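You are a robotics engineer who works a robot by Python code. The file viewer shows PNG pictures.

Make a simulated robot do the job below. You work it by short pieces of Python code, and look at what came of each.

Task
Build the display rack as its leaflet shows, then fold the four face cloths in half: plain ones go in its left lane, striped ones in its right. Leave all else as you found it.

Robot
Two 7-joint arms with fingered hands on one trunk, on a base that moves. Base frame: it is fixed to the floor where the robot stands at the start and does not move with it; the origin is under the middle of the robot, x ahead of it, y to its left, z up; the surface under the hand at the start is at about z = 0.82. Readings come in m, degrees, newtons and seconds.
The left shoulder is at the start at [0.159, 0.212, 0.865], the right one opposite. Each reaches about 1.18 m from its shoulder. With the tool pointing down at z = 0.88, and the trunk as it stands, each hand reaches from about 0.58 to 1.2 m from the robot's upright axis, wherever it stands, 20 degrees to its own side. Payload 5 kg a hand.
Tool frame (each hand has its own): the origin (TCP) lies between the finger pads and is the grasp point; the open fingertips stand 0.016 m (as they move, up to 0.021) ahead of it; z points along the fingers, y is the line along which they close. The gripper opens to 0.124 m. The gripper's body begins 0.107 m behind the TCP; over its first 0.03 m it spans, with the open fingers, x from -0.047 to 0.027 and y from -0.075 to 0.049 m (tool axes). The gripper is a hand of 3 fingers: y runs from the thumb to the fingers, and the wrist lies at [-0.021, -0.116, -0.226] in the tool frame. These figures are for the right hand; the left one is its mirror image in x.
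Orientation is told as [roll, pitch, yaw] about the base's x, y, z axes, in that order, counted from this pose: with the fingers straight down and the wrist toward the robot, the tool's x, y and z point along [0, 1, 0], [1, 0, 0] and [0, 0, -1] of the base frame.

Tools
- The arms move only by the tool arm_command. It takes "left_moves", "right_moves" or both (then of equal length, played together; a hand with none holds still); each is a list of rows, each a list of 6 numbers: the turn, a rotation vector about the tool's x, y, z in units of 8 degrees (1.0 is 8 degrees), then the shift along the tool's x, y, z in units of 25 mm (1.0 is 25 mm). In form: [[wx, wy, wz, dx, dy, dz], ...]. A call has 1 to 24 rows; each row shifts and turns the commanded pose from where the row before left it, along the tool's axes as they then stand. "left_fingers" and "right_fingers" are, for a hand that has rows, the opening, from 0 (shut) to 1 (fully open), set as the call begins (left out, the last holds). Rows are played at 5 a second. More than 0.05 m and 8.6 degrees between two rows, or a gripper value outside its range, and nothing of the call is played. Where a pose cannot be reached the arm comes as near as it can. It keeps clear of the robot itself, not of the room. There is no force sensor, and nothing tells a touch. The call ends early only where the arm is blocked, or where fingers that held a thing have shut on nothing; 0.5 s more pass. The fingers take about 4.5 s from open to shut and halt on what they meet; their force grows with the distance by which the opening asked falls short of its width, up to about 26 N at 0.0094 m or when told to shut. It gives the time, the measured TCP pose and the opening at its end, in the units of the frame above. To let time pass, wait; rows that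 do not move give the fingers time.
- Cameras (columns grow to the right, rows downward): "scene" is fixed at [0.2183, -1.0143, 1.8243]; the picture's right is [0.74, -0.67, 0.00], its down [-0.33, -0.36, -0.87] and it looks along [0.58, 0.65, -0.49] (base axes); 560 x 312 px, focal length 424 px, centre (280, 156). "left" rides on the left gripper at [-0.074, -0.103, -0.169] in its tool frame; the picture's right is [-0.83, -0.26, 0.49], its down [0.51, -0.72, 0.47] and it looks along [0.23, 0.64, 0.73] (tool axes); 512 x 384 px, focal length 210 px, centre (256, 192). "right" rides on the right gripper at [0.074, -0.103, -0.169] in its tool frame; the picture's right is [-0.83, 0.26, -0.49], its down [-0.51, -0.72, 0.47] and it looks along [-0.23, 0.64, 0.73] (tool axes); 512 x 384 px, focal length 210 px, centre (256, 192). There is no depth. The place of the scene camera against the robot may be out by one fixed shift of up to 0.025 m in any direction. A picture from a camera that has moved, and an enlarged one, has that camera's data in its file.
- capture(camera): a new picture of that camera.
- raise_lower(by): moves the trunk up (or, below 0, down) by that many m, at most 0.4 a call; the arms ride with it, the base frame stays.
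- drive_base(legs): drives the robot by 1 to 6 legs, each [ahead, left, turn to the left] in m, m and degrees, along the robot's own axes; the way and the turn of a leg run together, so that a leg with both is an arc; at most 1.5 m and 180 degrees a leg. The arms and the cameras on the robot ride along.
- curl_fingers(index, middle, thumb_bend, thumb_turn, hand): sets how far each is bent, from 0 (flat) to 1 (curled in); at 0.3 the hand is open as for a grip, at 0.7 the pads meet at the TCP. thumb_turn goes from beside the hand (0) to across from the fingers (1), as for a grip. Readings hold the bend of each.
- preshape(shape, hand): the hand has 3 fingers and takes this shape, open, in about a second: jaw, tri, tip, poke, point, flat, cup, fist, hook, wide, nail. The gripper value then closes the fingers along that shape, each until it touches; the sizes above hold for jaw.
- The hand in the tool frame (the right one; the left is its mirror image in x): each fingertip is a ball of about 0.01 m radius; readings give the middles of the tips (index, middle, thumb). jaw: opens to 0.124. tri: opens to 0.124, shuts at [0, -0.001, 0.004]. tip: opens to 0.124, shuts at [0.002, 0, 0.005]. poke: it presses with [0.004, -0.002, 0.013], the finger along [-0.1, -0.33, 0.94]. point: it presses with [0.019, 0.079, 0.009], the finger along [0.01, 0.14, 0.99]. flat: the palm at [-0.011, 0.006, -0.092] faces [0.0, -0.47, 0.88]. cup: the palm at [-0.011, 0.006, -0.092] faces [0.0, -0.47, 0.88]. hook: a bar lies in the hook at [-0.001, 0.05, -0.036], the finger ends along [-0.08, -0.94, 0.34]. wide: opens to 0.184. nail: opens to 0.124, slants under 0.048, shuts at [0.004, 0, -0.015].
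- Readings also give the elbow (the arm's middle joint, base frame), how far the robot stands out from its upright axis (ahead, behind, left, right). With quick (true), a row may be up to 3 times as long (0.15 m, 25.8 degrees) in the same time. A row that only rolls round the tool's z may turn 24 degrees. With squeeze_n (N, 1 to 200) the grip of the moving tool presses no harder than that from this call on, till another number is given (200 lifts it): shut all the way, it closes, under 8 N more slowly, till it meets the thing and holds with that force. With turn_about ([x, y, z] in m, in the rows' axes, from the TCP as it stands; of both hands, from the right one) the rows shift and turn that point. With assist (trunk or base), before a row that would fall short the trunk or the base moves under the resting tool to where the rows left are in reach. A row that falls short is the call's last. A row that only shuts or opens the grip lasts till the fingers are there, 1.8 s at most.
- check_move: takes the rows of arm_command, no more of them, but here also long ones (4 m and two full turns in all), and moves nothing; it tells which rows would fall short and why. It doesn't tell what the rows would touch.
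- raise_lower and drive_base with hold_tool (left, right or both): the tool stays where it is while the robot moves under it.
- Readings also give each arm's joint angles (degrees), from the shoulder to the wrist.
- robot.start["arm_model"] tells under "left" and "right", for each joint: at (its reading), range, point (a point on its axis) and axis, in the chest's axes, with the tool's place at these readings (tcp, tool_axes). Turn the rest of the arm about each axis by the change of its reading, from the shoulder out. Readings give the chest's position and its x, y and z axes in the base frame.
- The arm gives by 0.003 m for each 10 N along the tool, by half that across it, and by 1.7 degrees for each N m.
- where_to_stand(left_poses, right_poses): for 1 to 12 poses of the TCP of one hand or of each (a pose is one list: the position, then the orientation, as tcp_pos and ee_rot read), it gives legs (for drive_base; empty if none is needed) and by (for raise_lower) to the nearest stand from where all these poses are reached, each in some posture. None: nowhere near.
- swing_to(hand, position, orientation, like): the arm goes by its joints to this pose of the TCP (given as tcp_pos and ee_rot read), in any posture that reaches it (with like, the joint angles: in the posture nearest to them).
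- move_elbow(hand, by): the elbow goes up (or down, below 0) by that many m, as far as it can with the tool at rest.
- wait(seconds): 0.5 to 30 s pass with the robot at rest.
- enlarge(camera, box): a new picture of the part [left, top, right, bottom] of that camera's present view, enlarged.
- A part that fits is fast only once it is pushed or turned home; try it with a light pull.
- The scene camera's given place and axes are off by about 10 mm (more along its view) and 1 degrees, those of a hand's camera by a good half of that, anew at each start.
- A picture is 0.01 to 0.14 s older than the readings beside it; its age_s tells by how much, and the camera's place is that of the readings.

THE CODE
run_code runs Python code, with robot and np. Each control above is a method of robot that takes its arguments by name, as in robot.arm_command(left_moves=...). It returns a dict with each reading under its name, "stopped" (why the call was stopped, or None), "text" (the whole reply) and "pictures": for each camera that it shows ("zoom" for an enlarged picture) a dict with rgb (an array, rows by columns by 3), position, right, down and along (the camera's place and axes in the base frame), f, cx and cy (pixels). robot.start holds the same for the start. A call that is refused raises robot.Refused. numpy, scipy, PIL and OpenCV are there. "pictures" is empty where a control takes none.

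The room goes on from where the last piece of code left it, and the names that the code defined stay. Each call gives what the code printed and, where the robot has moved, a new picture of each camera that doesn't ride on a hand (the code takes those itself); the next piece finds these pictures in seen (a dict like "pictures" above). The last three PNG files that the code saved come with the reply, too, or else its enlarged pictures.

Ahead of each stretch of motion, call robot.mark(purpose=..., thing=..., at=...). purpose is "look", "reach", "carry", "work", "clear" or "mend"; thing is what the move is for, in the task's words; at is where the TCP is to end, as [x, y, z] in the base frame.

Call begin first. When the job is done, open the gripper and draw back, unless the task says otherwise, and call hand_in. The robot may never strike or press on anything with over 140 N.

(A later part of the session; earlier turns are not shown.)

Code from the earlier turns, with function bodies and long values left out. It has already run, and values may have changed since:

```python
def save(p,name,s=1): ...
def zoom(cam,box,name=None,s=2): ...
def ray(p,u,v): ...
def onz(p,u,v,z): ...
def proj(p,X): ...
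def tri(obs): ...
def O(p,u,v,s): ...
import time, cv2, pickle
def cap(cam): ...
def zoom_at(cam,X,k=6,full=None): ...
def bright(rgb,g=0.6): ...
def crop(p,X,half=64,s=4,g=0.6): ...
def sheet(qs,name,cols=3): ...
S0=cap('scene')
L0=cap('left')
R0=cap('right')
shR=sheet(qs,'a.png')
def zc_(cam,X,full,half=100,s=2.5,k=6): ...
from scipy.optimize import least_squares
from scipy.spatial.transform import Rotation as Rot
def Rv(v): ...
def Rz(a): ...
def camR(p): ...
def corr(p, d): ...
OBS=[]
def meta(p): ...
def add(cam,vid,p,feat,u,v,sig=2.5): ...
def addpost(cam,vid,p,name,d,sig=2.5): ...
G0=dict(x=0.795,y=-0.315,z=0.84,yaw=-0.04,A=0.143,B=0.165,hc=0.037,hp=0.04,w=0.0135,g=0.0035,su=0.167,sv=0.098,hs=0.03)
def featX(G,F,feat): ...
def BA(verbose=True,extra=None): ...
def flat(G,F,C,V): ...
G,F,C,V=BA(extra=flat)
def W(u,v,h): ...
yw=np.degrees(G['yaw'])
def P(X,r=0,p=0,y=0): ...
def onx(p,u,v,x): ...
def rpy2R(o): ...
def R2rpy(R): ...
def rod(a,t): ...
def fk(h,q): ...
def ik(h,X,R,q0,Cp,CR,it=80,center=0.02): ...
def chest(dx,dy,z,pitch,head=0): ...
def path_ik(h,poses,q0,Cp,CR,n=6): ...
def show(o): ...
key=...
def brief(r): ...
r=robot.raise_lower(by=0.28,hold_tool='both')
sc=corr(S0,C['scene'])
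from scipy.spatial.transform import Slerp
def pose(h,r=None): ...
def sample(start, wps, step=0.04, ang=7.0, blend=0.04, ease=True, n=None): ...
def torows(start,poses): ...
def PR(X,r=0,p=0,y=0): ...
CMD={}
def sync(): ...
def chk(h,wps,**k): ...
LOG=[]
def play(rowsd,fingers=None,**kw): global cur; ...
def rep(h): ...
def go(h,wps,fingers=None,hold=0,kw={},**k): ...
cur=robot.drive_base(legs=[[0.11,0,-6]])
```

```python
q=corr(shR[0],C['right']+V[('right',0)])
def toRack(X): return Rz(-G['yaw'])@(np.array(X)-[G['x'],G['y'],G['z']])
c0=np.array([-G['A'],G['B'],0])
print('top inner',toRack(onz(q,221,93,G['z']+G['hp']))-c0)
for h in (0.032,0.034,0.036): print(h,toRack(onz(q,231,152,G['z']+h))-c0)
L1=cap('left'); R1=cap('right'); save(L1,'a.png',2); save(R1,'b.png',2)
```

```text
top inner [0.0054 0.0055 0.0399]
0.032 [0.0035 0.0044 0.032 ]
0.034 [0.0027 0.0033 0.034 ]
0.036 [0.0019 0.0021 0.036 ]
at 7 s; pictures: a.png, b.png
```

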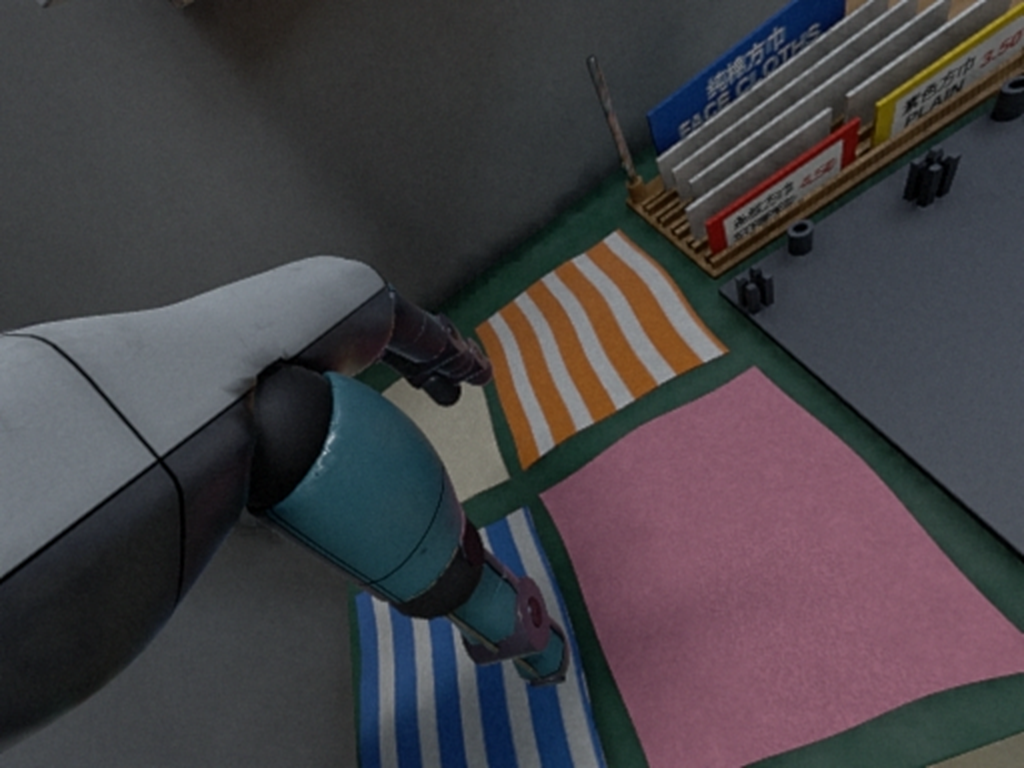

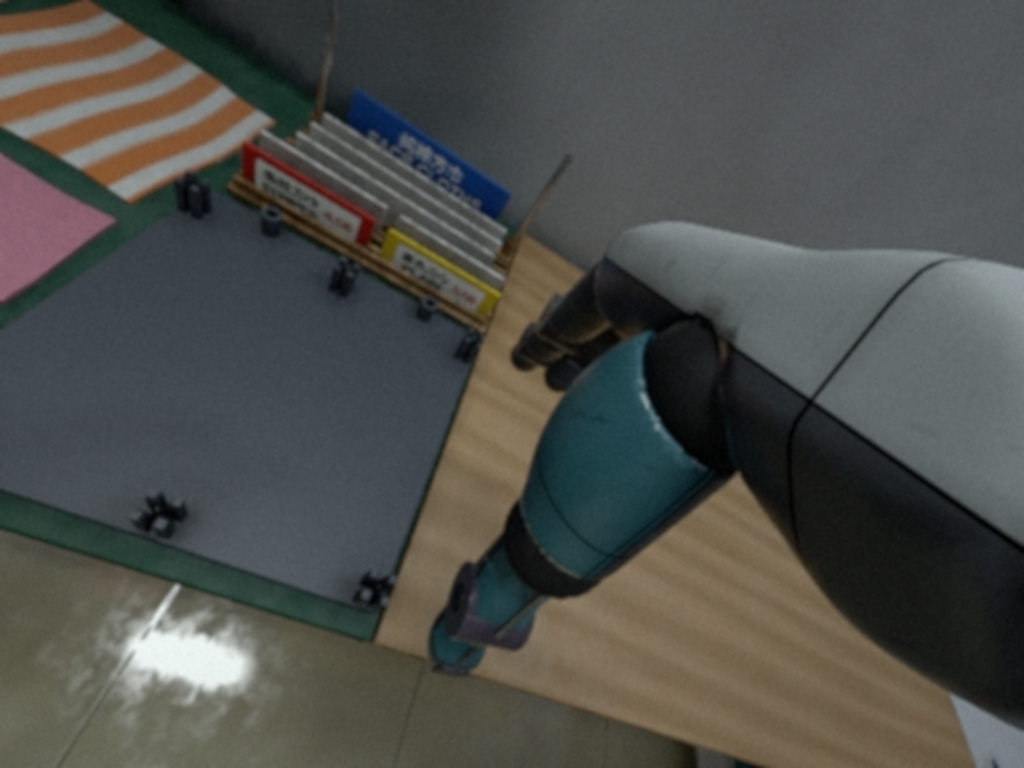

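```python
from scipy.spatial import ConvexHull
from scipy.ndimage import map_coordinates, gaussian_filter
from scipy.optimize import minimize
def post_solids():
    g,w,t,hp=G['g'],G['w'],0.0055,G['hp']; sol=[]; edges=[]
    for a in(1,-1):
        for b in(1,-1):
            sq=lambda i,h:[np.array([a*x,b*y,h]) for x,y in[(i,i),(w,i),(w,w),(i,w)]]
            B,M,T=sq(g,0),sq(g,hp-0.006),sq(t,hp); sol.append(np.array(B+M+T))
            for i in range(4):
                j=(i+1)%4; edges+=[(B[i],B[j]),(T[i],T[j]),(B[i],M[i]),(M[i],T[i])]
            edges+=[(M[0],M[1]),(M[0],M[3])]
    sol.append(np.array([[a*g,b*g,h] for a in(1,-1) for b in(1,-1) for h in(0,0.032)]+[[0,0,G['hc']]]))
    return sol,edges
def cyl_edges(r,h0,h1,camloc,ri=None,n=24):
    e=[]; an=np.linspace(0,2*np.pi,n+1); c=lambda a,r,h:np.array([r*np.cos(a),r*np.sin(a),h])
    for a,b in zip(an,an[1:]):
        e+=[(c(a,r,h1),c(b,r,h1)),(c(a,r,h0),c(b,r,h0))]
        if ri: e.append((c(a,ri,h1),c(b,ri,h1)))
    a0=np.arctan2(camloc[1],camloc[0]); da=np.arccos(r/np.hypot(*camloc[:2]))
    e+=[(c(a0+s*da,r,h0),c(a0+s*da,r,h1)) for s in(1,-1)]
    sol=[np.array([c(a,r*0.985,h) for a in an[:-1] for h in(h0,h1)])]
    return sol,e
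def visible_samples(sol,edges,camloc,ds=0.0007):
    Pp=[];T=[]
    for a,b in edges:
        n=max(1,int(np.linalg.norm(b-a)/ds))
        for t in (np.arange(n)+.5)/n: Pp.append(a+(b-a)*t); T.append((b-a)/np.linalg.norm(b-a))
    Pp=np.array(Pp);T=np.array(T); D=camloc-Pp; D/=np.linalg.norm(D,axis=1)[:,None]; vis=np.ones(len(Pp),bool)
    for s in sol:
        eq=ConvexHull(s).equations; f0=Pp@eq[:,:3].T+eq[:,3]+6e-5; fd=D@eq[:,:3].T
        with np.errstate(divide='ignore',invalid='ignore'): tt=-f0/fd
        lo=np.where(fd<0,tt,-np.inf).max(1); hi=np.where(fd>0,tt,np.inf).min(1)
        vis&=~(np.maximum(lo,0)<hi)
    return Pp[vis],T[vis]
def grads(rgb,s=1.2,g=0.6):
    im=(rgb.astype(float)/255)**g
    gx=np.stack([gaussian_filter(im[...,c],s,order=(0,1)) for c in range(3)],-1); gy=np.stack([gaussian_filter(im[...,c],s,order=(1,0)) for c in range(3)],-1)
    return gx,gy
def escore(gx,gy,uv,nrm):
    c=[uv[...,1]-.5,uv[...,0]-.5]; s=0
    for k in range(3): s=s+(map_coordinates(gx[...,k],c,order=1)*nrm[...,0]+map_coordinates(gy[...,k],c,order=1)*nrm[...,1])**2
    return (s+1e-7)**0.3
def match2d(p,Xw,Tw,rng=30):
    uv=proj(p,Xw); t=proj(p,Xw+Tw*1e-4)-uv; t/=np.linalg.norm(t,axis=1)[:,None]+1e-12; nr=np.c_[-t[:,1],t[:,0]]
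    gx,gy=grads(p['rgb'],1.6); sh=np.array([(a,b) for a in range(-rng,rng+1,2) for b in range(-rng,rng+1,2)],float)
    sub=slice(None,None,max(1,len(uv)//250)); sc=escore(gx,gy,uv[sub][None]+sh[:,None],nr[sub][None]).mean(1)
    gx,gy=grads(p['rgb'],1.1)
    s=minimize(lambda d:-escore(gx,gy,uv+d,nr).mean(),sh[sc.argmax()],method='Nelder-Mead',options=dict(xatol=0.02,fatol=1e-7,initial_simplex=sh[sc.argmax()]+np.array([[0,0],[1,0],[0,1]])))
    return s.x,sc.max()/np.median(sc),uv
def dots(q,uv,col=(255,0,0),r=0):
    im=q['rgb']
    for u,v in np.atleast_2d(uv):
        i,j=int(v),int(u)
        if r<=i<im.shape[0]-r and r<=j<im.shape[1]-r: im[i-r:i+r+1,j-r:j+r+1]=col
SOCK=dict(r=0.0102,ri=0.006)
def fixture(name,campos):
    if name[0]=='S': c=np.array([G['su'],G['sv']*(1 if name[1]=='L' else -1),0]); feat=('sock',name[1])
    else: c=featX({**G,'x':0,'y':0,'z':0,'yaw':0},None,('post',name,'c'))*[1,1,0]; feat=('post',name,'c')
    cl=toRack(campos)-c
    sol,ed=cyl_edges(SOCK['r'],0,G['hs'],cl,SOCK['ri']) if name[0]=='S' else post_solids()
    Pp,T=visible_samples(sol,ed,cl); M=Rz(G['yaw'])
    return (Pp+c)@M.T+[G['x'],G['y'],G['z']],T@M.T,feat
VIEW={}
def measure(cam,vid,names,fn='a.png',rng=30,d0=None):
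    full=cap(cam); d=C[cam]+(0 if cam=='scene' else (d0 if d0 is not None else 0)); fc=corr(full,d); qs=[]; out={}
    VIEW[(cam,vid)]=dict(full=full,r={k:v for k,v in cur.items() if k!='pictures'})
    for n in names:
        Xw,Tw,feat=fixture(n,fc['position']); Xc=Xw.mean(0); uv0=proj(fc,Xc)
        if not(0<uv0[0]<full['rgb'].shape[1] and 0<uv0[1]<full['rgb'].shape[0]) or (Xc-fc['position'])@fc['along']<0.02: print(n,'out of view'); continue
        ext=np.ptp(proj(fc,Xw),axis=0).max(); k=min(6,200/ext)
        z=zoom_at(cam,uv0,k,full); zc=corr(z,d); sh,ql,uv=match2d(zc,Xw,Tw,rng)
        u,v=proj(zc,featX(G,None,feat))+sh; out[n]=(cam,vid,meta(z),u,v,feat,0.5)
        half=int(max(40,np.ptp(uv,axis=0).max()*0.65)); q=crop(zc,uv.mean(0)+sh,half,200/half)
        dots(q,(uv+sh-[zc['cx'],zc['cy']])*200/half+[q['cx'],q['cy']]); q['rgb']=cv2.resize(q['rgb'],(400,400)); qs.append(q)
        print(cam,n,'shift px',sh.round(1),'mm',(sh/z['f']*((Xc-fc['position'])@fc['along'])*1000).round(1),'q',round(ql,2))
    if qs and fn: sheet(qs,fn,cols=min(4,len(qs)))
    return out
mR=measure('right',1,['BL','BM','BR','FM','FR','SL','SR'],'a.png')
mL=measure('left',1,['BL','BM','SL','SR'],'b.png')
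```

```text
right BL shift px [5.2 2.7] mm [1.8 0.9] q 2.24
right BM shift px [3.7 2. ] mm [1.4 0.8] q 2.16
right BR shift px [2.4 1.8] mm [1.  0.8] q 2.02
right FM shift px [5.4 0.3] mm [1.3 0.1] q 2.24
right FR shift px [3.2 0.8] mm [0.9 0.2] q 2.03
right SL shift px [4.4 3.6] mm [1.7 1.4] q 2.65
right SR shift px [2.  2.9] mm [0.8 1.2] q 2.72
left BL shift px [-1.1 -0.7] mm [-0.3 -0.2] q 2.37
left BM shift px [-4.9  1.8] mm [-1.4  0.5] q 2.72
left SL shift px [-1.8  1.6] mm [-0.6  0.5] q 2.98
left SR shift px [-7.3  4.5] mm [-2.1  1.3] q 2.72
at 7 s; pictures: a.png, b.png
```

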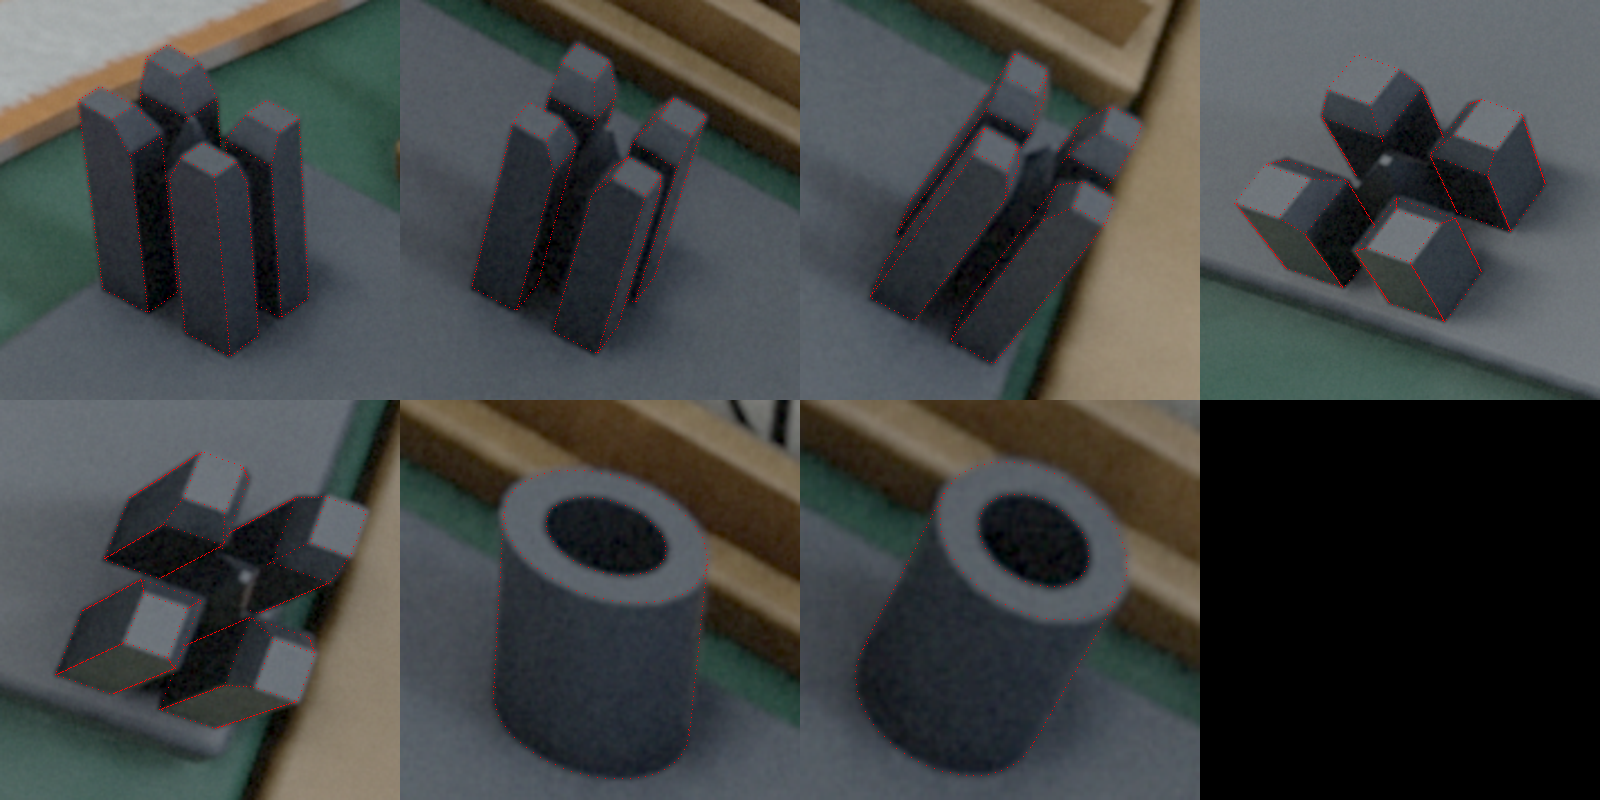

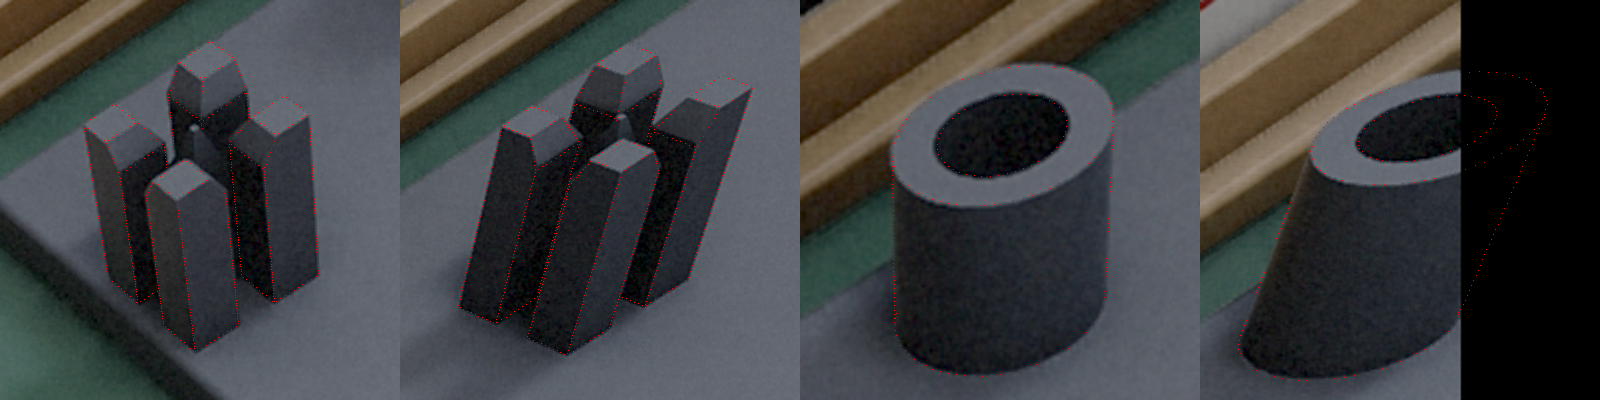

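```python
OBS+=list(mR.values())+list(mL.values())
G,F,C,V=BA(extra=flat); yw=np.degrees(G['yaw'])
for k in F: print(k,toRack(F[k]))
w1=(F['w1TL']+F['w1TR'])/2
robot.mark(purpose='reach',thing='first long wall',at=list(w1+[0.003,0,-0.01]))
go('right',[PR(w1+[0.003,0,0.055],y=yw)],fingers=0.13,step=0.024)
print(cur['right_fingertips'],cur['right_bend'])
R2=cap('right'); save(R2,'a.png',2)
X=pose('right')[0]
save(zoom_at('scene',proj(corr(S0,C['scene']),X),4,S0),'b.png',2.5)
```

```text
{'x': (np.float64(0.7966), np.float64(0.0037)), 'y': (np.float64(-0.3216), np.float64(0.0032)), 'z': (np.float64(0.8411), np.float64(0.0048)), 'yaw': (np.float64(-0.0473), np.float64(0.0044)), 'A': (np.float64(0.1464), np.float64(0.0013)), 'B': (np.float64(0.1672), np.float64(0.0015)), 'hc': (np.float64(0.0385), np.float64(0.0004)), 'hp': (np.float64(0.0401), np.float64(0.0004)), 'w': (np.float64(0.0108), np.float64(0.0001)), 'g': (np.float64(0.0032), np.float64(0.0001)), 'su': (np.float64(0.1731), np.float64(0.0015)), 'sv': (np.float64(0.0995), np.float64(0.0009)), 'hs': (np.float64(0.0275), np.float64(0.0003))}
scene [10.063  -0.6536  8.5012] [-1.2063 -0.4031 -0.0729]
left [-1.9588  1.967  -1.4864] [ 0.1984 -0.2249  0.1407]
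right [1.9177 1.2194 1.7821] [0.02   0.2168 0.2997]
('left', 0) [0.2471 0.0844 0.5393] [-0.0127 -0.03    0.0017]
('left', 1) [-0.5215  0.1846 -0.7595] [0.0287 0.0121 0.0097]
('right', 0) [0.4036 0.1873 0.3816] [-0.0482  0.023   0.0392]
('right', 1) [-0.1379 -0.0174 -0.1341] [ 0.05   -0.0058 -0.0157]
rms 0.47869411702567355
bL_TL [0.2562 0.161  0.0554]
bL_TR [0.2559 0.0025 0.055 ]
bR_TL [ 0.2568 -0.0157  0.0552]
orFR [ 0.3714  0.2047 -0.0093]
orNR [ 0.1218  0.2165 -0.0092]
redTL [0.2222 0.1611 0.0552]
redTR [0.2213 0.003  0.0552]
rodL [0.3961 0.1593 0.1814]
rodR [ 0.3951 -0.1701  0.1811]
signTL [0.3938 0.1163 0.0905]
signTR [ 0.3967 -0.1295  0.0877]
w1TL [0.2895 0.1353 0.0553]
w1TR [ 0.29   -0.1488  0.0552]
w2TL [0.3227 0.1348 0.0555]
w2TR [ 0.3238 -0.149   0.0552]
w3TL [0.3573 0.135  0.0553]
w3TR [ 0.358  -0.1492  0.0552]
yelTL [ 0.2224 -0.015   0.055 ]
t=11.4 right [ 1.0881 -0.3426  0.9522] [0.1, 0.0, -2.8] gap 0.0155 off [-0.6243 -0.5124  0.831 ] mm [ 0.1 -0.  -0.1] q [118.2, 35.5, -78.9, 67.6, -115.0, 64.1, -148.4] elbz 1.132
[[0.0081, 0.0182, 0.0047], [-0.0149, 0.018, 0.0054], [0.0005, -0.0194, 0.0038]] [0.64, 0.65, 0.65, 1.0]
at 11 s; pictures: scene, a.png, b.png
```

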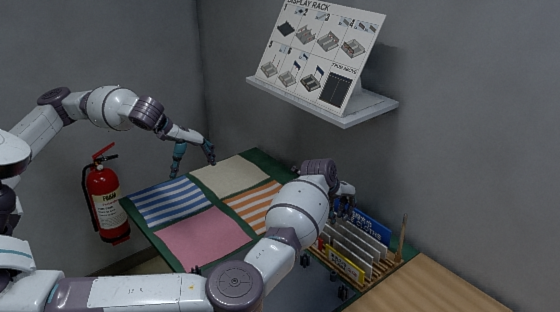

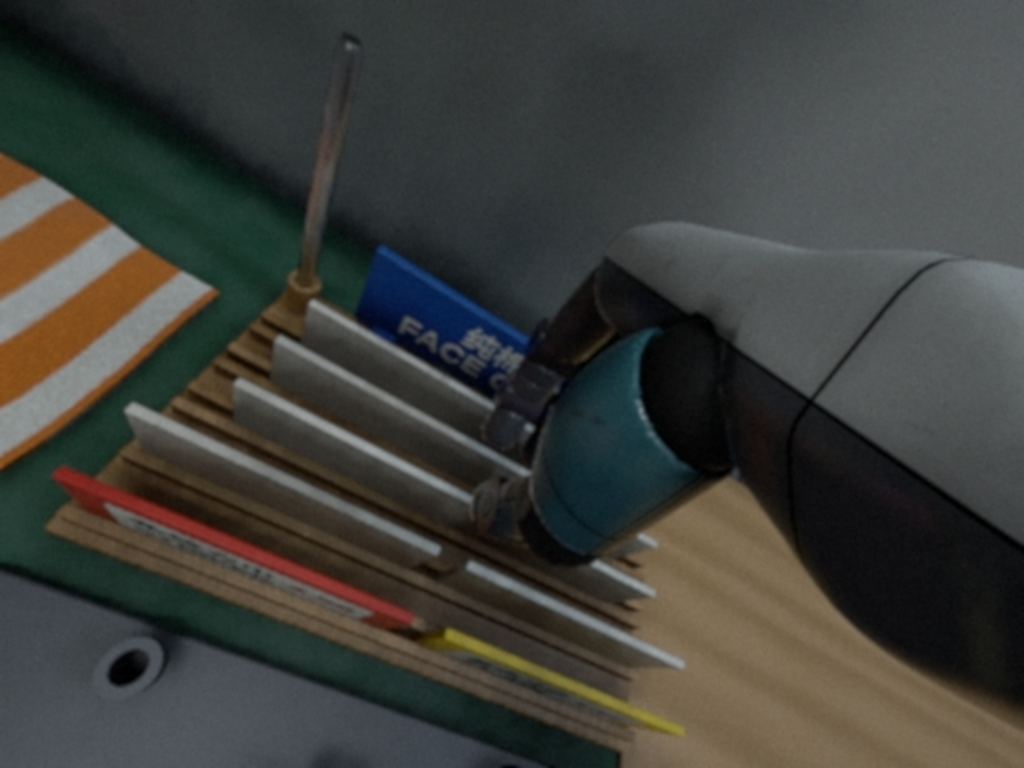

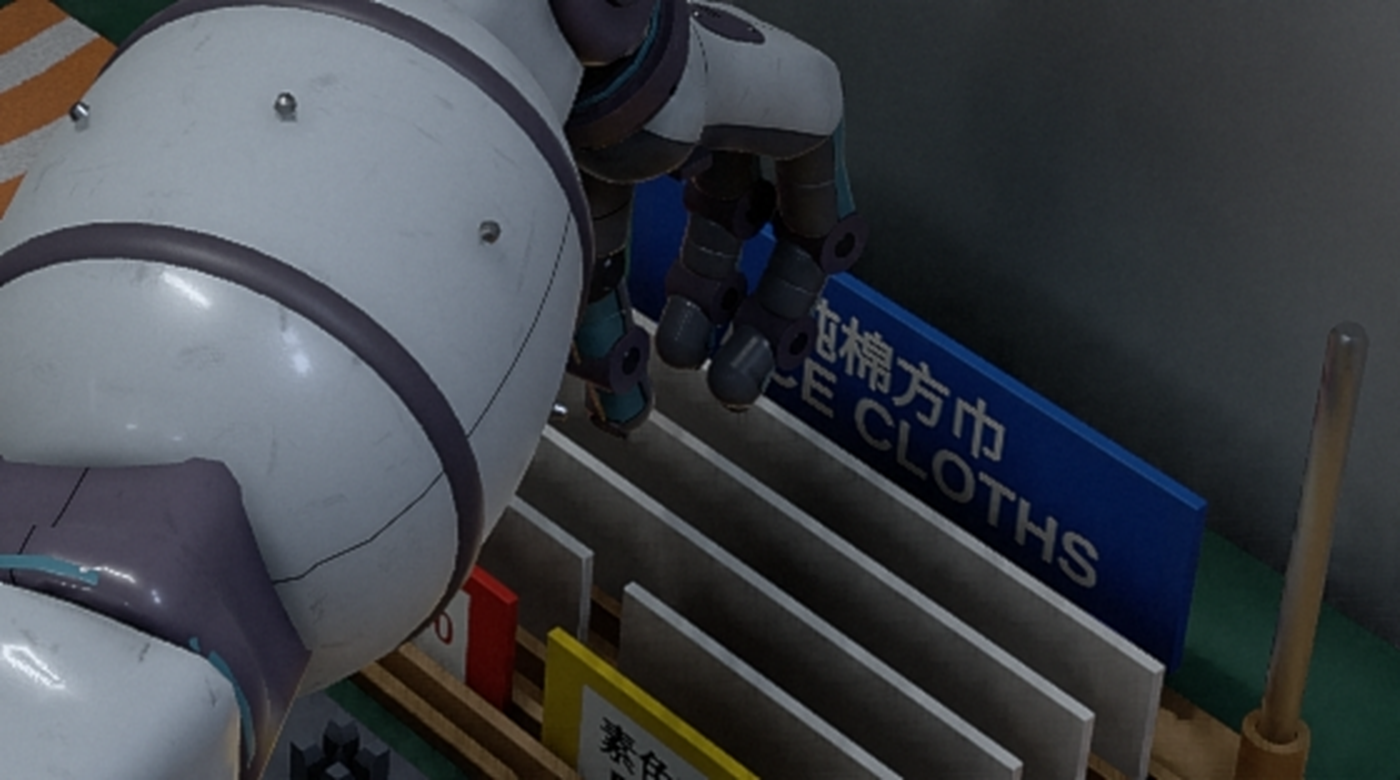

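```python
def tips(h,r=None):
    r=r or cur; X,R=pose(h,r); return X+np.array(r[h+'_fingertips'])@R.T
def circ(q,X,r,col=(255,0,0)):
    d=X-q['position']; d/=np.linalg.norm(d); a=np.cross(d,[0,0,1.]); a/=np.linalg.norm(a); b=np.cross(d,a)
    t=np.linspace(0,2*np.pi,60)[:,None]; dots(q,proj(q,X+r*(np.cos(t)*a+np.sin(t)*b)),col,0)
L2=cap('left'); dL=C['left']+V[('left',1)]
X=pose('right')[0]; print(proj(corr(L2,dL),X))
zl=corr(zoom_at('left',proj(corr(L2,dL),X+[0,0,0.0]),4,L2),dL); ql=crop(zl,(256,192),192,2.5)
for T in tips('right'): circ(ql,T,0.01)
save(ql,'a.png')
zs=corr(zoom_at('scene',proj(corr(S0,C['scene']),X),6,S0),C['scene']); qs_=crop(zs,X,100,4.5)
for T in tips('right'): circ(qs_,T,0.01)
save(qs_,'b.png')
zr=corr(zoom_at('right',X,4,R2),C['right']); qr=crop(zr,X,150,3)
for T in tips('right'): circ(qr,T,0.01)
save(qr,'c.png')
```

```text
[406.0578  18.3812]
at 11 s; pictures: a.png, b.png, c.png
```

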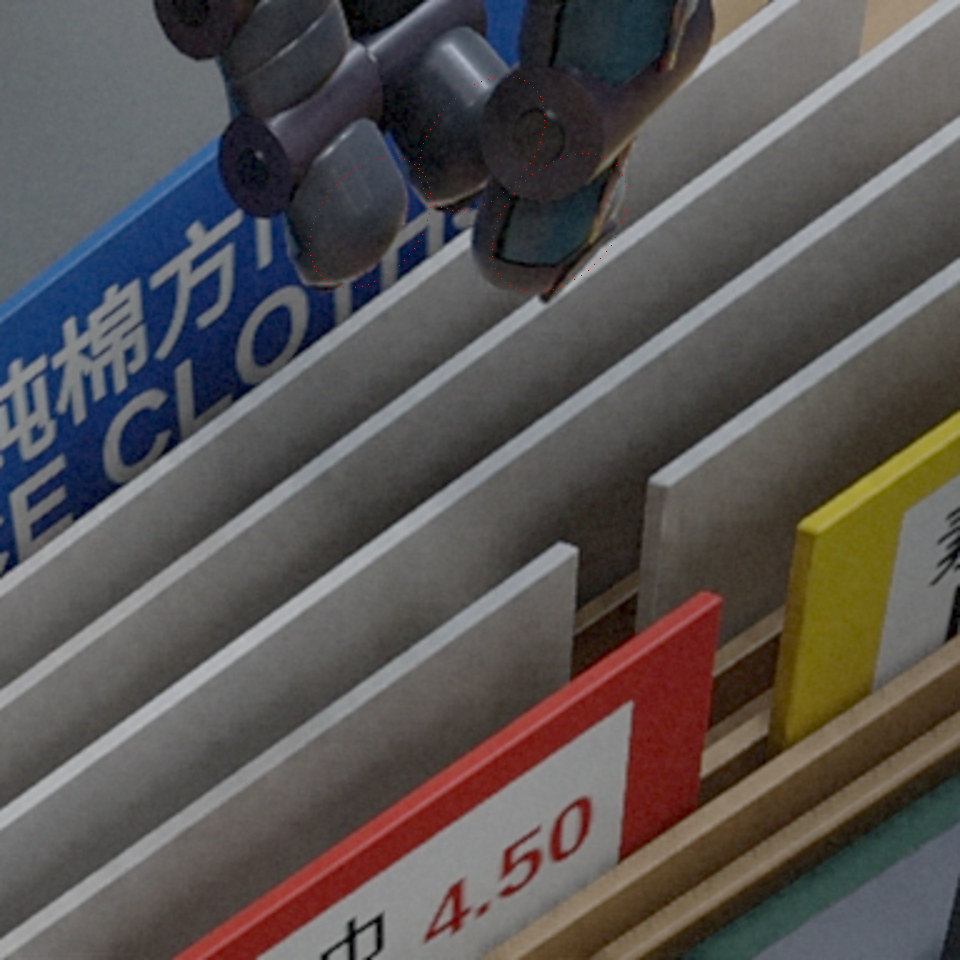

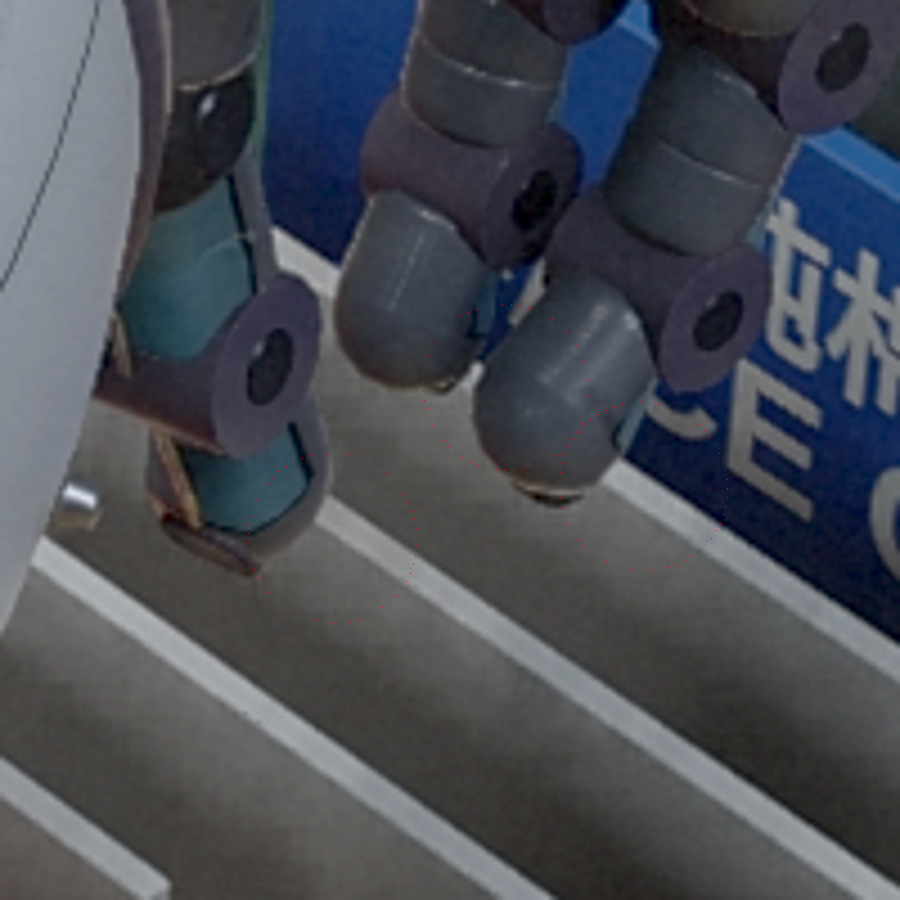

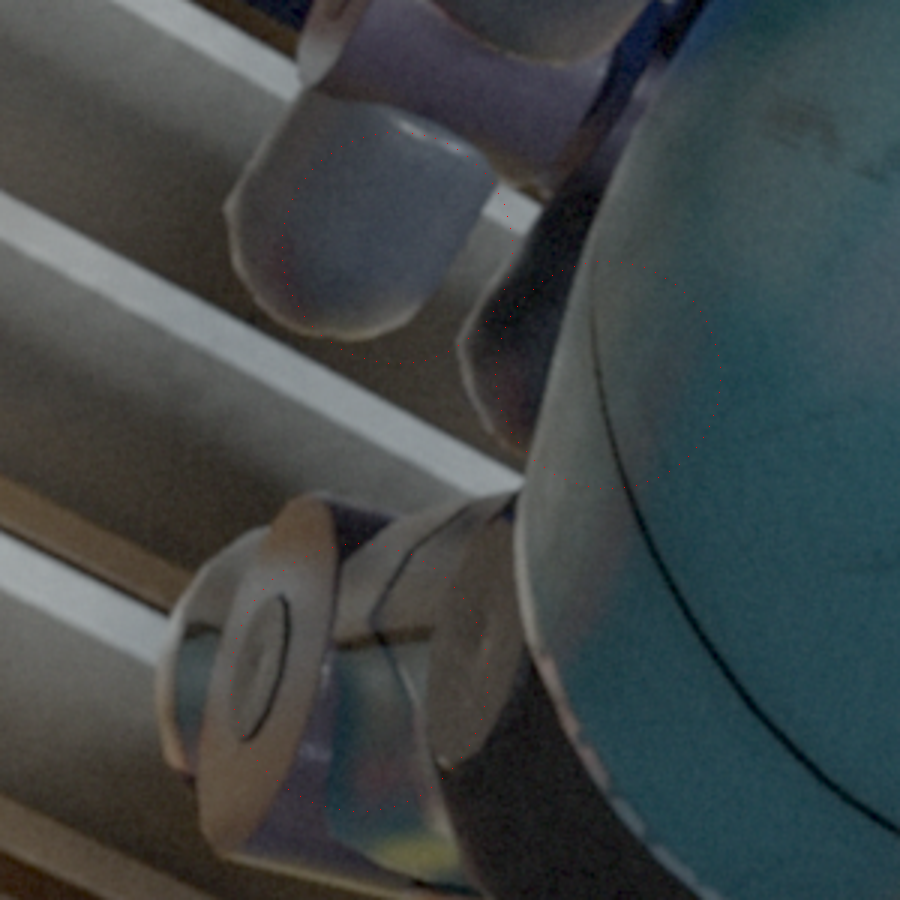

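```python
def box_model(dims):
    # local: x thickness, y length, z height (top at 0)
    T,Ln,H=dims; Vs=np.array([[a*T/2,b*Ln/2,c] for a in(-1,1) for b in(-1,1) for c in(-H,0)])
    ed=[(Vs[i],Vs[j]) for i in range(8) for j in range(i+1,8) if (Vs[i]!=Vs[j]).sum()==1]
    return [Vs],ed
def end_model(Xend,sgn,T,campos,ln=0.025,h=0.02,yaw=None):
    M=Rz(G['yaw'] if yaw is None else yaw); sol,ed=box_model((T,0.2,0.06)); c=Xend-M@[0,sgn*0.1,0]
    Pp,Tt=visible_samples(sol,ed,M.T@(campos-c)); m=(sgn*Pp[:,1]>0.1-ln)&(Pp[:,2]>-h)
    return Pp[m]@M.T+c,Tt[m]@M.T
ENDS={}
for n,a,b in [('red','redTL','redTR'),('bL','bL_TL','bL_TR'),('w1','w1TL','w1TR'),('w2','w2TL','w2TR'),('w3','w3TL','w3TR'),('sign','signTL','signTR')]:
    ENDS[n+'+']=F[a]+[0.002,0,0]; ENDS[n+'-']=F[b]+[0.002,0,0]
ENDS['yel+']=F['yelTL']+[0.002,0,0]; ENDS['yel-']=ENDS['yel+']+Rz(G['yaw'])@[0,-0.158,0]
ENDS['bR+']=F['bR_TL']+[0.002,0,0]; ENDS['bR-']=ENDS['bR+']+Rz(G['yaw'])@[0,-0.158,0]
def meas_ends(cam,vid,names,d,fn,T=0.005,rng=26):
    full=cap(cam); fc=corr(full,d); qs=[]; out={}
    VIEW[(cam,vid)]=dict(full=full,r={k:v for k,v in cur.items() if k!='pictures'})
    for n in names:
        Xw,Tw=end_model(ENDS[n],1 if n[-1]=='+' else -1,T,fc['position']); uv0=proj(fc,Xw.mean(0)); ext=np.ptp(proj(fc,Xw),axis=0).max()
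        z=zoom_at(cam,uv0,min(6,130/ext),full); zc=corr(z,d); sh,ql,uv=match2d(zc,Xw,Tw,rng)
        u,v=proj(zc,ENDS[n])+sh; out[n]=(cam,vid,meta(z),u,v,('free',n),1.0)
        half=int(max(40,np.ptp(uv,axis=0).max()*0.7)); q=crop(zc,uv.mean(0)+sh,half,150/half)
        dots(q,(uv+sh-[zc['cx'],zc['cy']])*150/half+[q['cx'],q['cy']]); q['rgb']=cv2.resize(q['rgb'],(300,300)); qs.append(q)
        print(cam,n,sh.round(1),round(ql,2),end='; ')
    sheet(qs,fn,cols=min(5,len(qs))); print(); return out
eR=meas_ends('right',2,['red+','red-','yel+','yel-','bL+','bL-','bR+','bR-','w1+','w1-','w2+','w2-','w3+','sign+'],C['right'],'a.png')
eL=meas_ends('left',1,['red+','red-','yel+','bL+','bL-','bR+','w1+','w2+','w3+','sign+'],dL,'b.png')
eS=meas_ends('scene',0,['red-','yel+','yel-','bL-','bR+','bR-','w1-','w2-','w3-','sign-'],C['scene'],'c.png',rng=12)
```

```text
right red+ [17.9  4.9] 3.12; right red- [ 4.4 24.2] 2.12; right yel+ [11.6  4.8] 2.16; right yel- [3.8 3.3] 3.37; right bL+ [16.2  8. ] 4.28; right bL- [11.5  4.1] 3.64; right bR+ [7.2 7.7] 2.65; right bR- [6.4 8.5] 3.91; right w1+ [16.3  7.7] 3.91; right w1- [1.5 3.7] 3.52; right w2+ [14.3  6. ] 4.91; right w2- [3.6 4.9] 2.52; right w3+ [11.8  8.9] 3.86; right sign+ [7.9 6.6] 3.18; 
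left red+ [3.8 3.3] 2.66; left red- [ 5.1 -0.4] 2.96; left yel+ [10.  -1.4] 3.13; left bL+ [3.2 4. ] 2.87; left bL- [ 5.6 -0.1] 4.26; left bR+ [9.  0.5] 3.37; left w1+ [2.9 2.5] 3.24; left w2+ [1.1 2.7] 3.23; left w3+ [2.4 2.2] 3.64; left sign+ [1.6 4.2] 3.05; 
scene red- [-0.4  1.2] 1.85; scene yel+ [-1.2  2. ] 2.18; scene yel- [0.5 3.5] 2.06; scene bL- [-1.7  0.9] 2.21; scene bR+ [-2.8  2. ] 2.51; scene bR- [-1.   3.5] 1.96; scene w1- [-1.8  1.6] 2.23; scene w2- [-2.   1.2] 2.18; scene w3- [-2.6  1.2] 2.17; scene sign- [-1.7  1.1] 1.9;
at 11 s; pictures: a.png, b.png, c.png
```

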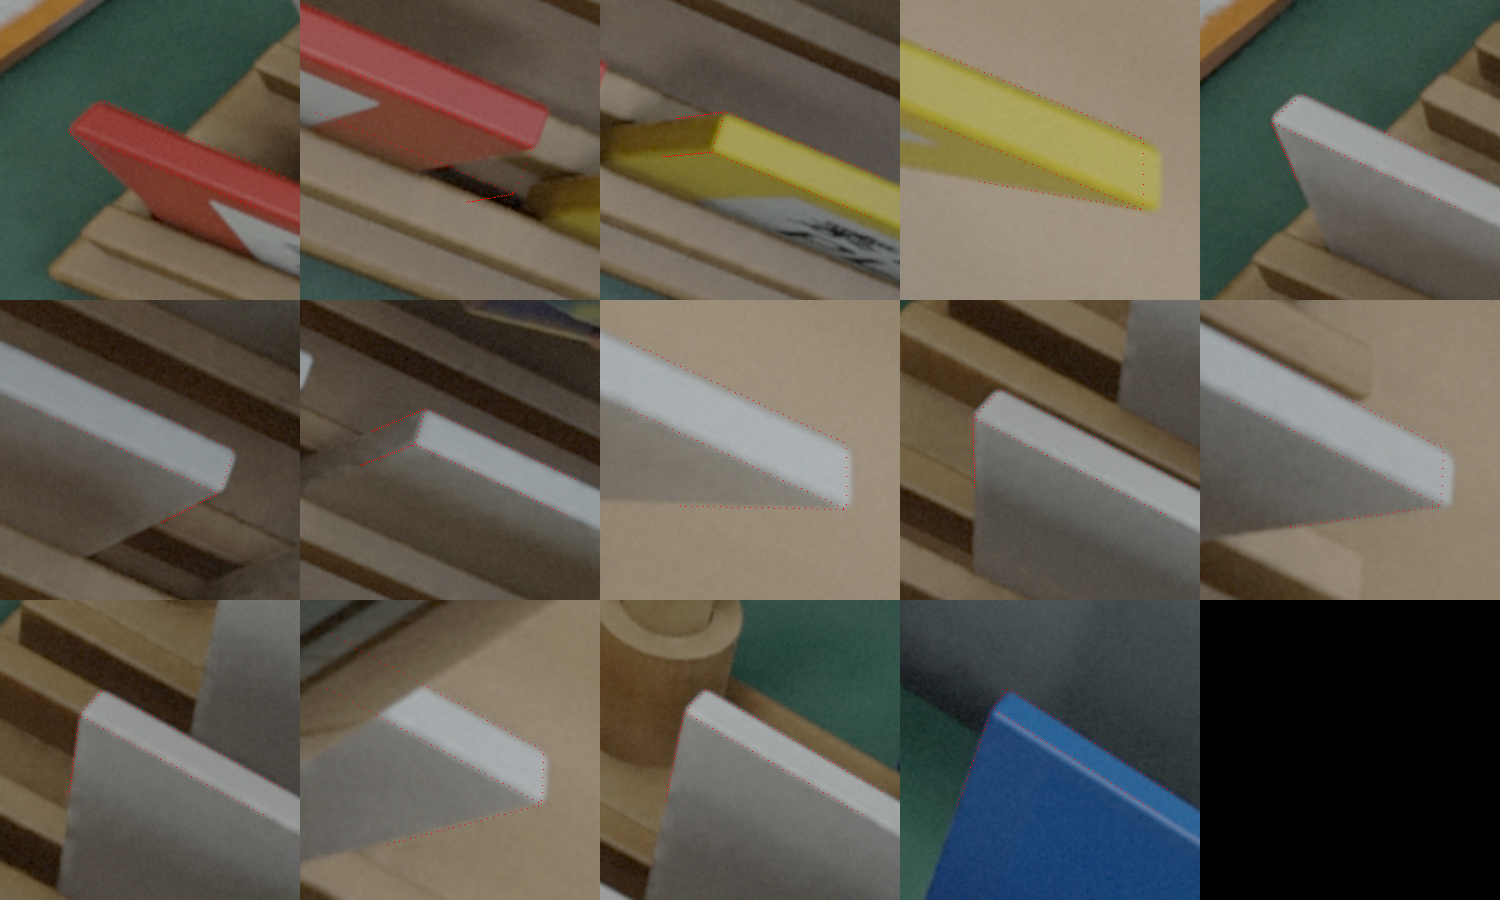

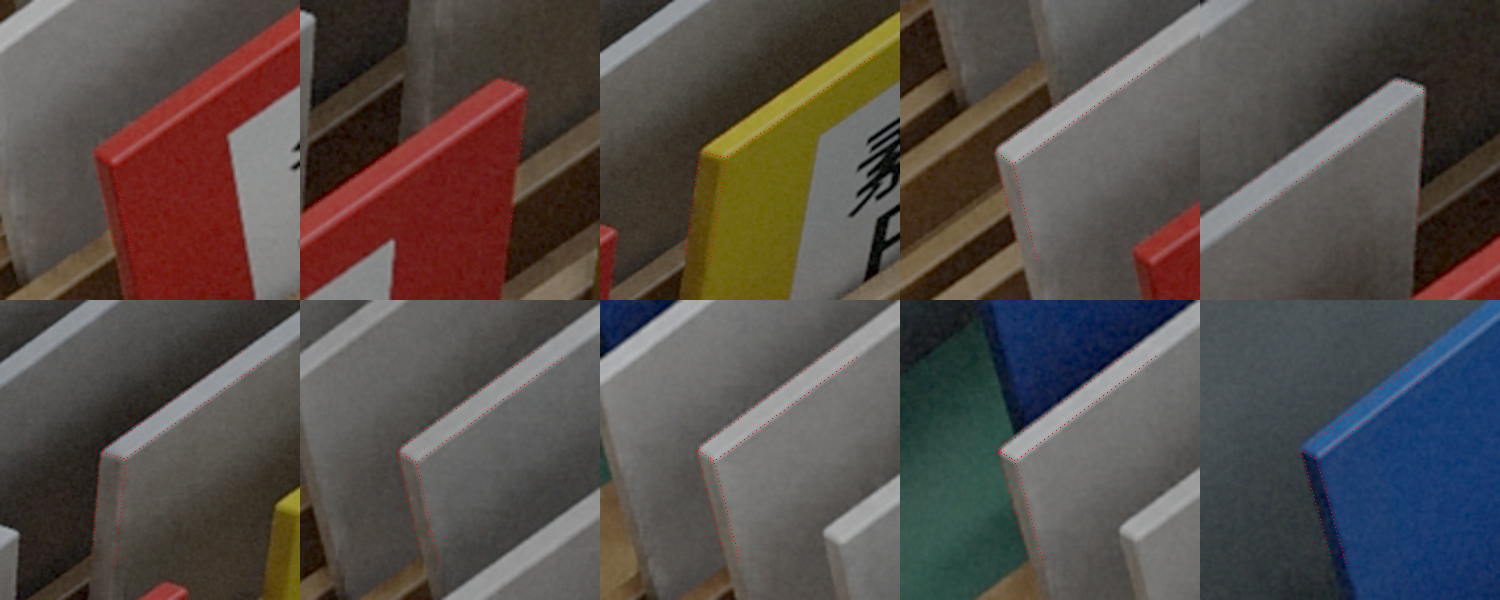

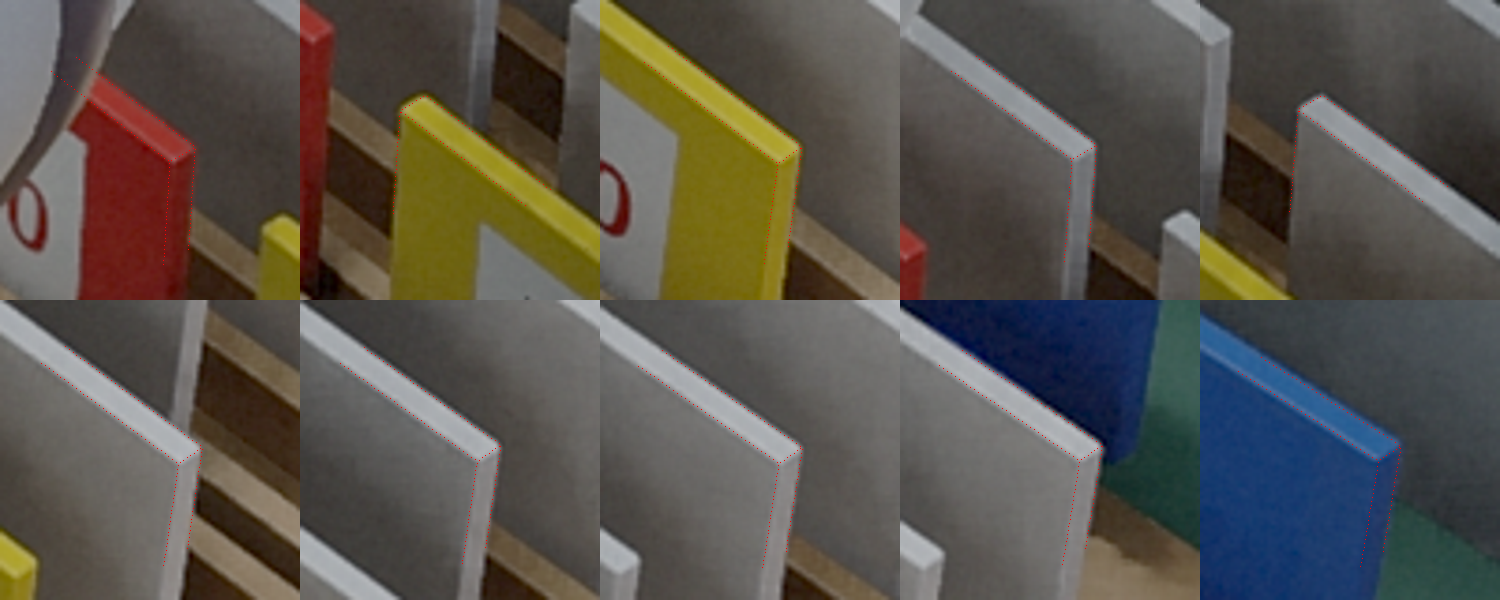

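```python
VIEW[('left',0)]=dict(full=L0,r=robot.start); VIEW[('right',0)]=dict(full=R0,r=robot.start)
del eR['red-']
for k in('yel-','w1-'): eR[k]=eR[k][:-1]+(3.0,)
OBS+=list(eR.values())+list(eL.values())+list(eS.values())
mS=measure('scene',0,['BR','SR'],None,rng=10); OBS+=list(mS.values())
def raw(q,d):  # undo a correction
    M=camR(q)@Rv(d[3:6]).T; p=dict(q); p['position']=q['position']-M@d[:3]; p['right'],p['down'],p['along']=M.T; return p
ps_=raw(qs_,C['scene']); pl_=raw(ql,dL); pr_=raw(qr,C['right'])
add('scene',0,ps_,('tip','right',2,0),412,311,6); add('scene',0,ps_,('tip','right',2,1),553,408,6); add('scene',0,ps_,('tip','right',2,2),240,485,12)
add('left',1,pl_,('tip','right',2,0),345,222,6); add('left',1,pl_,('tip','right',2,2),540,228,10)
add('right',2,pr_,('tip','right',2,0),335,232,6)
def armJ(h,r):
    Cp=np.array(r['chest position']); CR=np.array(r['chest axes']).T; p,R,ps,ax=fk(h,r[h+'_joint angles'])
    ps=ps@CR.T+Cp; ax=ax@CR.T; X=np.array(r[h+'_tcp_pos'])
    J=np.vstack([np.cross(ax,X-ps).T,ax.T])
    # plus a common shift and turn of the arm's mount
    J=np.hstack([J,np.vstack([np.eye(3),np.zeros((3,3))])]); return X,J
def truecam(p,Cc,X,e):
    q=corr(p,Cc); Rr=Rv(e[3:]); q['position']=X+e[:3]+Rr@(q['position']-X)
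    for k in('right','down','along'): q[k]=Rr@q[k]
    return q
def BA(verbose=True,extra=None,sv=(0.0008,0.0015)):
    gk=list(G0); fk_=sorted({o[5][1] for o in OBS if o[5][0]=='free'})
    views=sorted({(o[0],o[1]) for o in OBS if o[0]!='scene'}|{o[5][1:3] for o in OBS if o[5][0]=='tip'})
    JJ={v:armJ(v[0],VIEW[v]['r']) for v in views}
    F0=[F[k] if k in F else (ENDS[k] if k in ENDS else tri([(o[2],o[3],o[4]) for o in OBS if o[5]==('free',k)])[0]) for k in fk_]
    x0=np.r_[[G[k] for k in gk],np.ravel(F0),C['scene'],C['left'],C['right'],np.zeros(20+6*len(views))]
    def unpack(x):
        G=dict(zip(gk,x)); i=len(gk); F={k:x[i+3*j:i+3*j+3] for j,k in enumerate(fk_)}; i+=3*len(fk_)
        C={c:x[i+6*j:i+6*j+6] for j,c in enumerate(['scene','left','right'])}; i+=18
        C['qleft'],C['qright']=x[i:i+10],x[i+10:i+20]; i+=20
        V={v:x[i+6*j:i+6*j+6] for j,v in enumerate(views)}
        return G,F,C,V
    grp={}
    for i,o in enumerate(OBS): grp.setdefault((o[0],o[1],tuple(np.round(o[2]['position'],4))),[]).append(i)
    A_=np.array([[o[2]['f'],o[2]['cx'],o[2]['cy'],o[3],o[4],o[6]] for o in OBS])
    tipX={o[5]:tips(o[5][1],VIEW[o[5][1:3]]['r'])[o[5][3]] for o in OBS if o[5][0]=='tip'}
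    feats=list({o[5] for o in OBS}); fi=np.array([feats.index(o[5]) for o in OBS])
    def res(x):
        G,F,C,V=unpack(x); E={v:JJ[v][1]@C['q'+v[0]]+V[v] for v in views}; r=np.zeros((len(OBS),2))
        XX=np.array([featX(G,F,f) if f[0]!='tip' else tipX[f]+E[f[1:3]][:3]+np.cross(E[f[1:3]][3:],tipX[f]-JJ[f[1:3]][0]) for f in feats])[fi]
        for (cam,vid,_),ii in grp.items():
            p=OBS[ii[0]][2]; q=corr(p,C[cam]) if cam=='scene' else truecam(p,C[cam],JJ[(cam,vid)][0],E[(cam,vid)])
            Y=(XX[ii]-q['position'])@np.array([q['right'],q['down'],q['along']]).T; a=A_[ii]
            r[ii]=(a[:,1:3]+a[:,:1]*Y[:,:2]/Y[:,2:]-a[:,3:5])/a[:,5:]
        r=[r.ravel(),C['scene']/np.r_[[0.017]*3,[0.012]*3]]
        for c in('left','right'): r+=[C[c]/np.r_[[0.004]*3,[0.007]*3],C['q'+c]/np.r_[[0.003]*7,[0.001]*3]]
        for v in views: r.append(V[v]/np.r_[[sv[0]]*3,[sv[1]]*3])
        if extra: r.append(extra(G,F,C,V))
        return np.concatenate(r)
    s=least_squares(res,x0,loss='soft_l1',f_scale=2,x_scale=0.01,max_nfev=25)
    G_,F_,C_,V_=unpack(s.x)
    if verbose:
        sd=np.sqrt(np.diag(np.linalg.pinv(s.jac.T@s.jac)))
        print(' '.join(f"{k}={v:.4f}({sd[i]*1000:.1f})" for i,(k,v) in enumerate(G_.items())))
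        for c in('scene','left','right'): print(c,(C_[c][:3]*1000).round(1),np.degrees(C_[c][3:]).round(2))
        for c in('qleft','qright'): print(c,np.degrees(C_[c][:7]).round(2),(C_[c][7:]*1000).round(1))
        for v in V_: e=JJ[v][1]@C_['q'+v[0]]+V_[v]; print(v,'err',(e[:3]*1000).round(1),np.degrees(e[3:]).round(2),'resid',(V_[v][:3]*1000).round(1),np.degrees(V_[v][3:]).round(2))
        r=s.fun[:2*len(OBS)].reshape(-1,2); print('rms',np.sqrt((r**2).mean()))
        for o,e in zip(OBS,r):
            if np.hypot(*e)>2.5: print('  bad',o[0],o[1],o[5],e.round(1))
    return G_,F_,C_,V_
def flat(G,F,C,V):
    zs=np.array([F[n+s][2] for n in ['red','yel','bL','bR','w1','w2','w3'] for s in '+-'])
    z2=np.array([F[k][2] for k in ['w1TR','w2TR','w3TR','w1TL']])
    return np.r_[(zs-zs.mean())/0.0003,(z2-z2.mean())/0.001,(F['sign+'][2]-F['sign-'][2])/0.0003,(F['sign+']-F['sign-'])@Rz(G['yaw'])[:,0]/0.002,(F['w3+']-F['w3-'])@Rz(G['yaw'])[:,0]/0.002]
t0=time.time(); G,F,C,V=BA(extra=flat); yw=np.degrees(G['yaw']); print(time.time()-t0)
for k in ENDS: print(k,F[k],toRack(F[k]))
```

```text
scene BR shift px [ 0.1 -0.7] mm [ 0.1 -0.3] q 1.68
scene SR shift px [0.5 0.1] mm [0.3 0. ] q 1.76
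x=0.8015(1.4) y=-0.3285(1.9) z=0.8356(1.7) yaw=-0.0531(3.0) A=0.1473(0.3) B=0.1683(0.4) hc=0.0389(0.2) hp=0.0404(0.2) w=0.0109(0.0) g=0.0032(0.1) su=0.1744(0.4) sv=0.1002(0.2) hs=0.0276(0.2)
scene [13.9  2.6  1.3] [-1.2  -0.13  0.11]
left [ 0.5 -2.3  2.1] [ 0.19 -0.2   0.27]
right [6.8 2.7 9.1] [-0.35  0.2   0.5 ]
qleft [ 0.04 -0.07  0.03  0.04 -0.08 -0.02 -0.05] [ 0.2 -0.1 -0. ]
qright [ 0.12 -0.04  0.08  0.09 -0.07  0.03  0.07] [-0.2  0.1  0.1]
('left', 0) err [-0.1 -0.6 -0.1] [ 0.11 -0.09 -0.07] resid [ 0.  -0.  -0.5] [0.   0.04 0.01]
('left', 1) err [ 0.2 -0.7  1.1] [ 0.07 -0.18 -0.14] resid [ 0.1 -0.   0.5] [ 0.   -0.05 -0.02]
('right', 0) err [-1.1  0.3  1.3] [-0.05 -0.24 -0.07] resid [-0.1 -0.3 -0.1] [ 0.    0.   -0.04]
('right', 1) err [-0.2  0.7  1.7] [-0.07 -0.26  0.03] resid [-0.2 -0.  -0.1] [ 0.01 -0.04  0.  ]
('right', 2) err [0.5 1.6 3.1] [-0.   -0.16  0.07] resid [0.2 0.4 0.2] [-0.01  0.04  0.02]
rms 0.47686144056189833
3.8109238147735596
red+ [ 1.0337 -0.1781  0.8913] [0.2238 0.1625 0.0557]
red- [ 1.0251 -0.3379  0.8913] [0.2238 0.0025 0.0558]
bL+ [ 1.0678 -0.1799  0.8912] [0.258  0.1625 0.0557]
bL- [ 1.0592 -0.3399  0.8914] [0.2579 0.0023 0.0558]
w1+ [ 1.1004 -0.2078  0.8913] [0.2921 0.1364 0.0557]
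w1- [ 1.0852 -0.4936  0.8913] [ 0.2921 -0.1499  0.0557]
w2+ [ 1.1345 -0.2095  0.8913] [0.3262 0.1365 0.0558]
w2- [ 1.1191 -0.4958  0.8914] [ 0.3261 -0.1502  0.0559]
w3+ [ 1.1686 -0.2114  0.8914] [0.3603 0.1365 0.0558]
w3- [ 1.1533 -0.4974  0.8913] [ 0.3602 -0.15    0.0558]
sign+ [ 1.2048 -0.2314  0.9269] [0.3976 0.1183 0.0913]
sign- [ 1.1906 -0.4816  0.9269] [ 0.3967 -0.1323  0.0913]
yel+ [ 1.0241 -0.3566  0.8914] [ 0.2238 -0.0163  0.0558]
yel- [ 1.0158 -0.5159  0.8912] [ 0.224  -0.1757  0.0556]
bR+ [ 1.0582 -0.3584  0.8914] [ 0.2579 -0.0163  0.0559]
bR- [ 1.0497 -0.5182  0.8914] [ 0.2579 -0.1763  0.0558]
at 11 s; pictures: 114_zoom.png, 115_zoom.png
```

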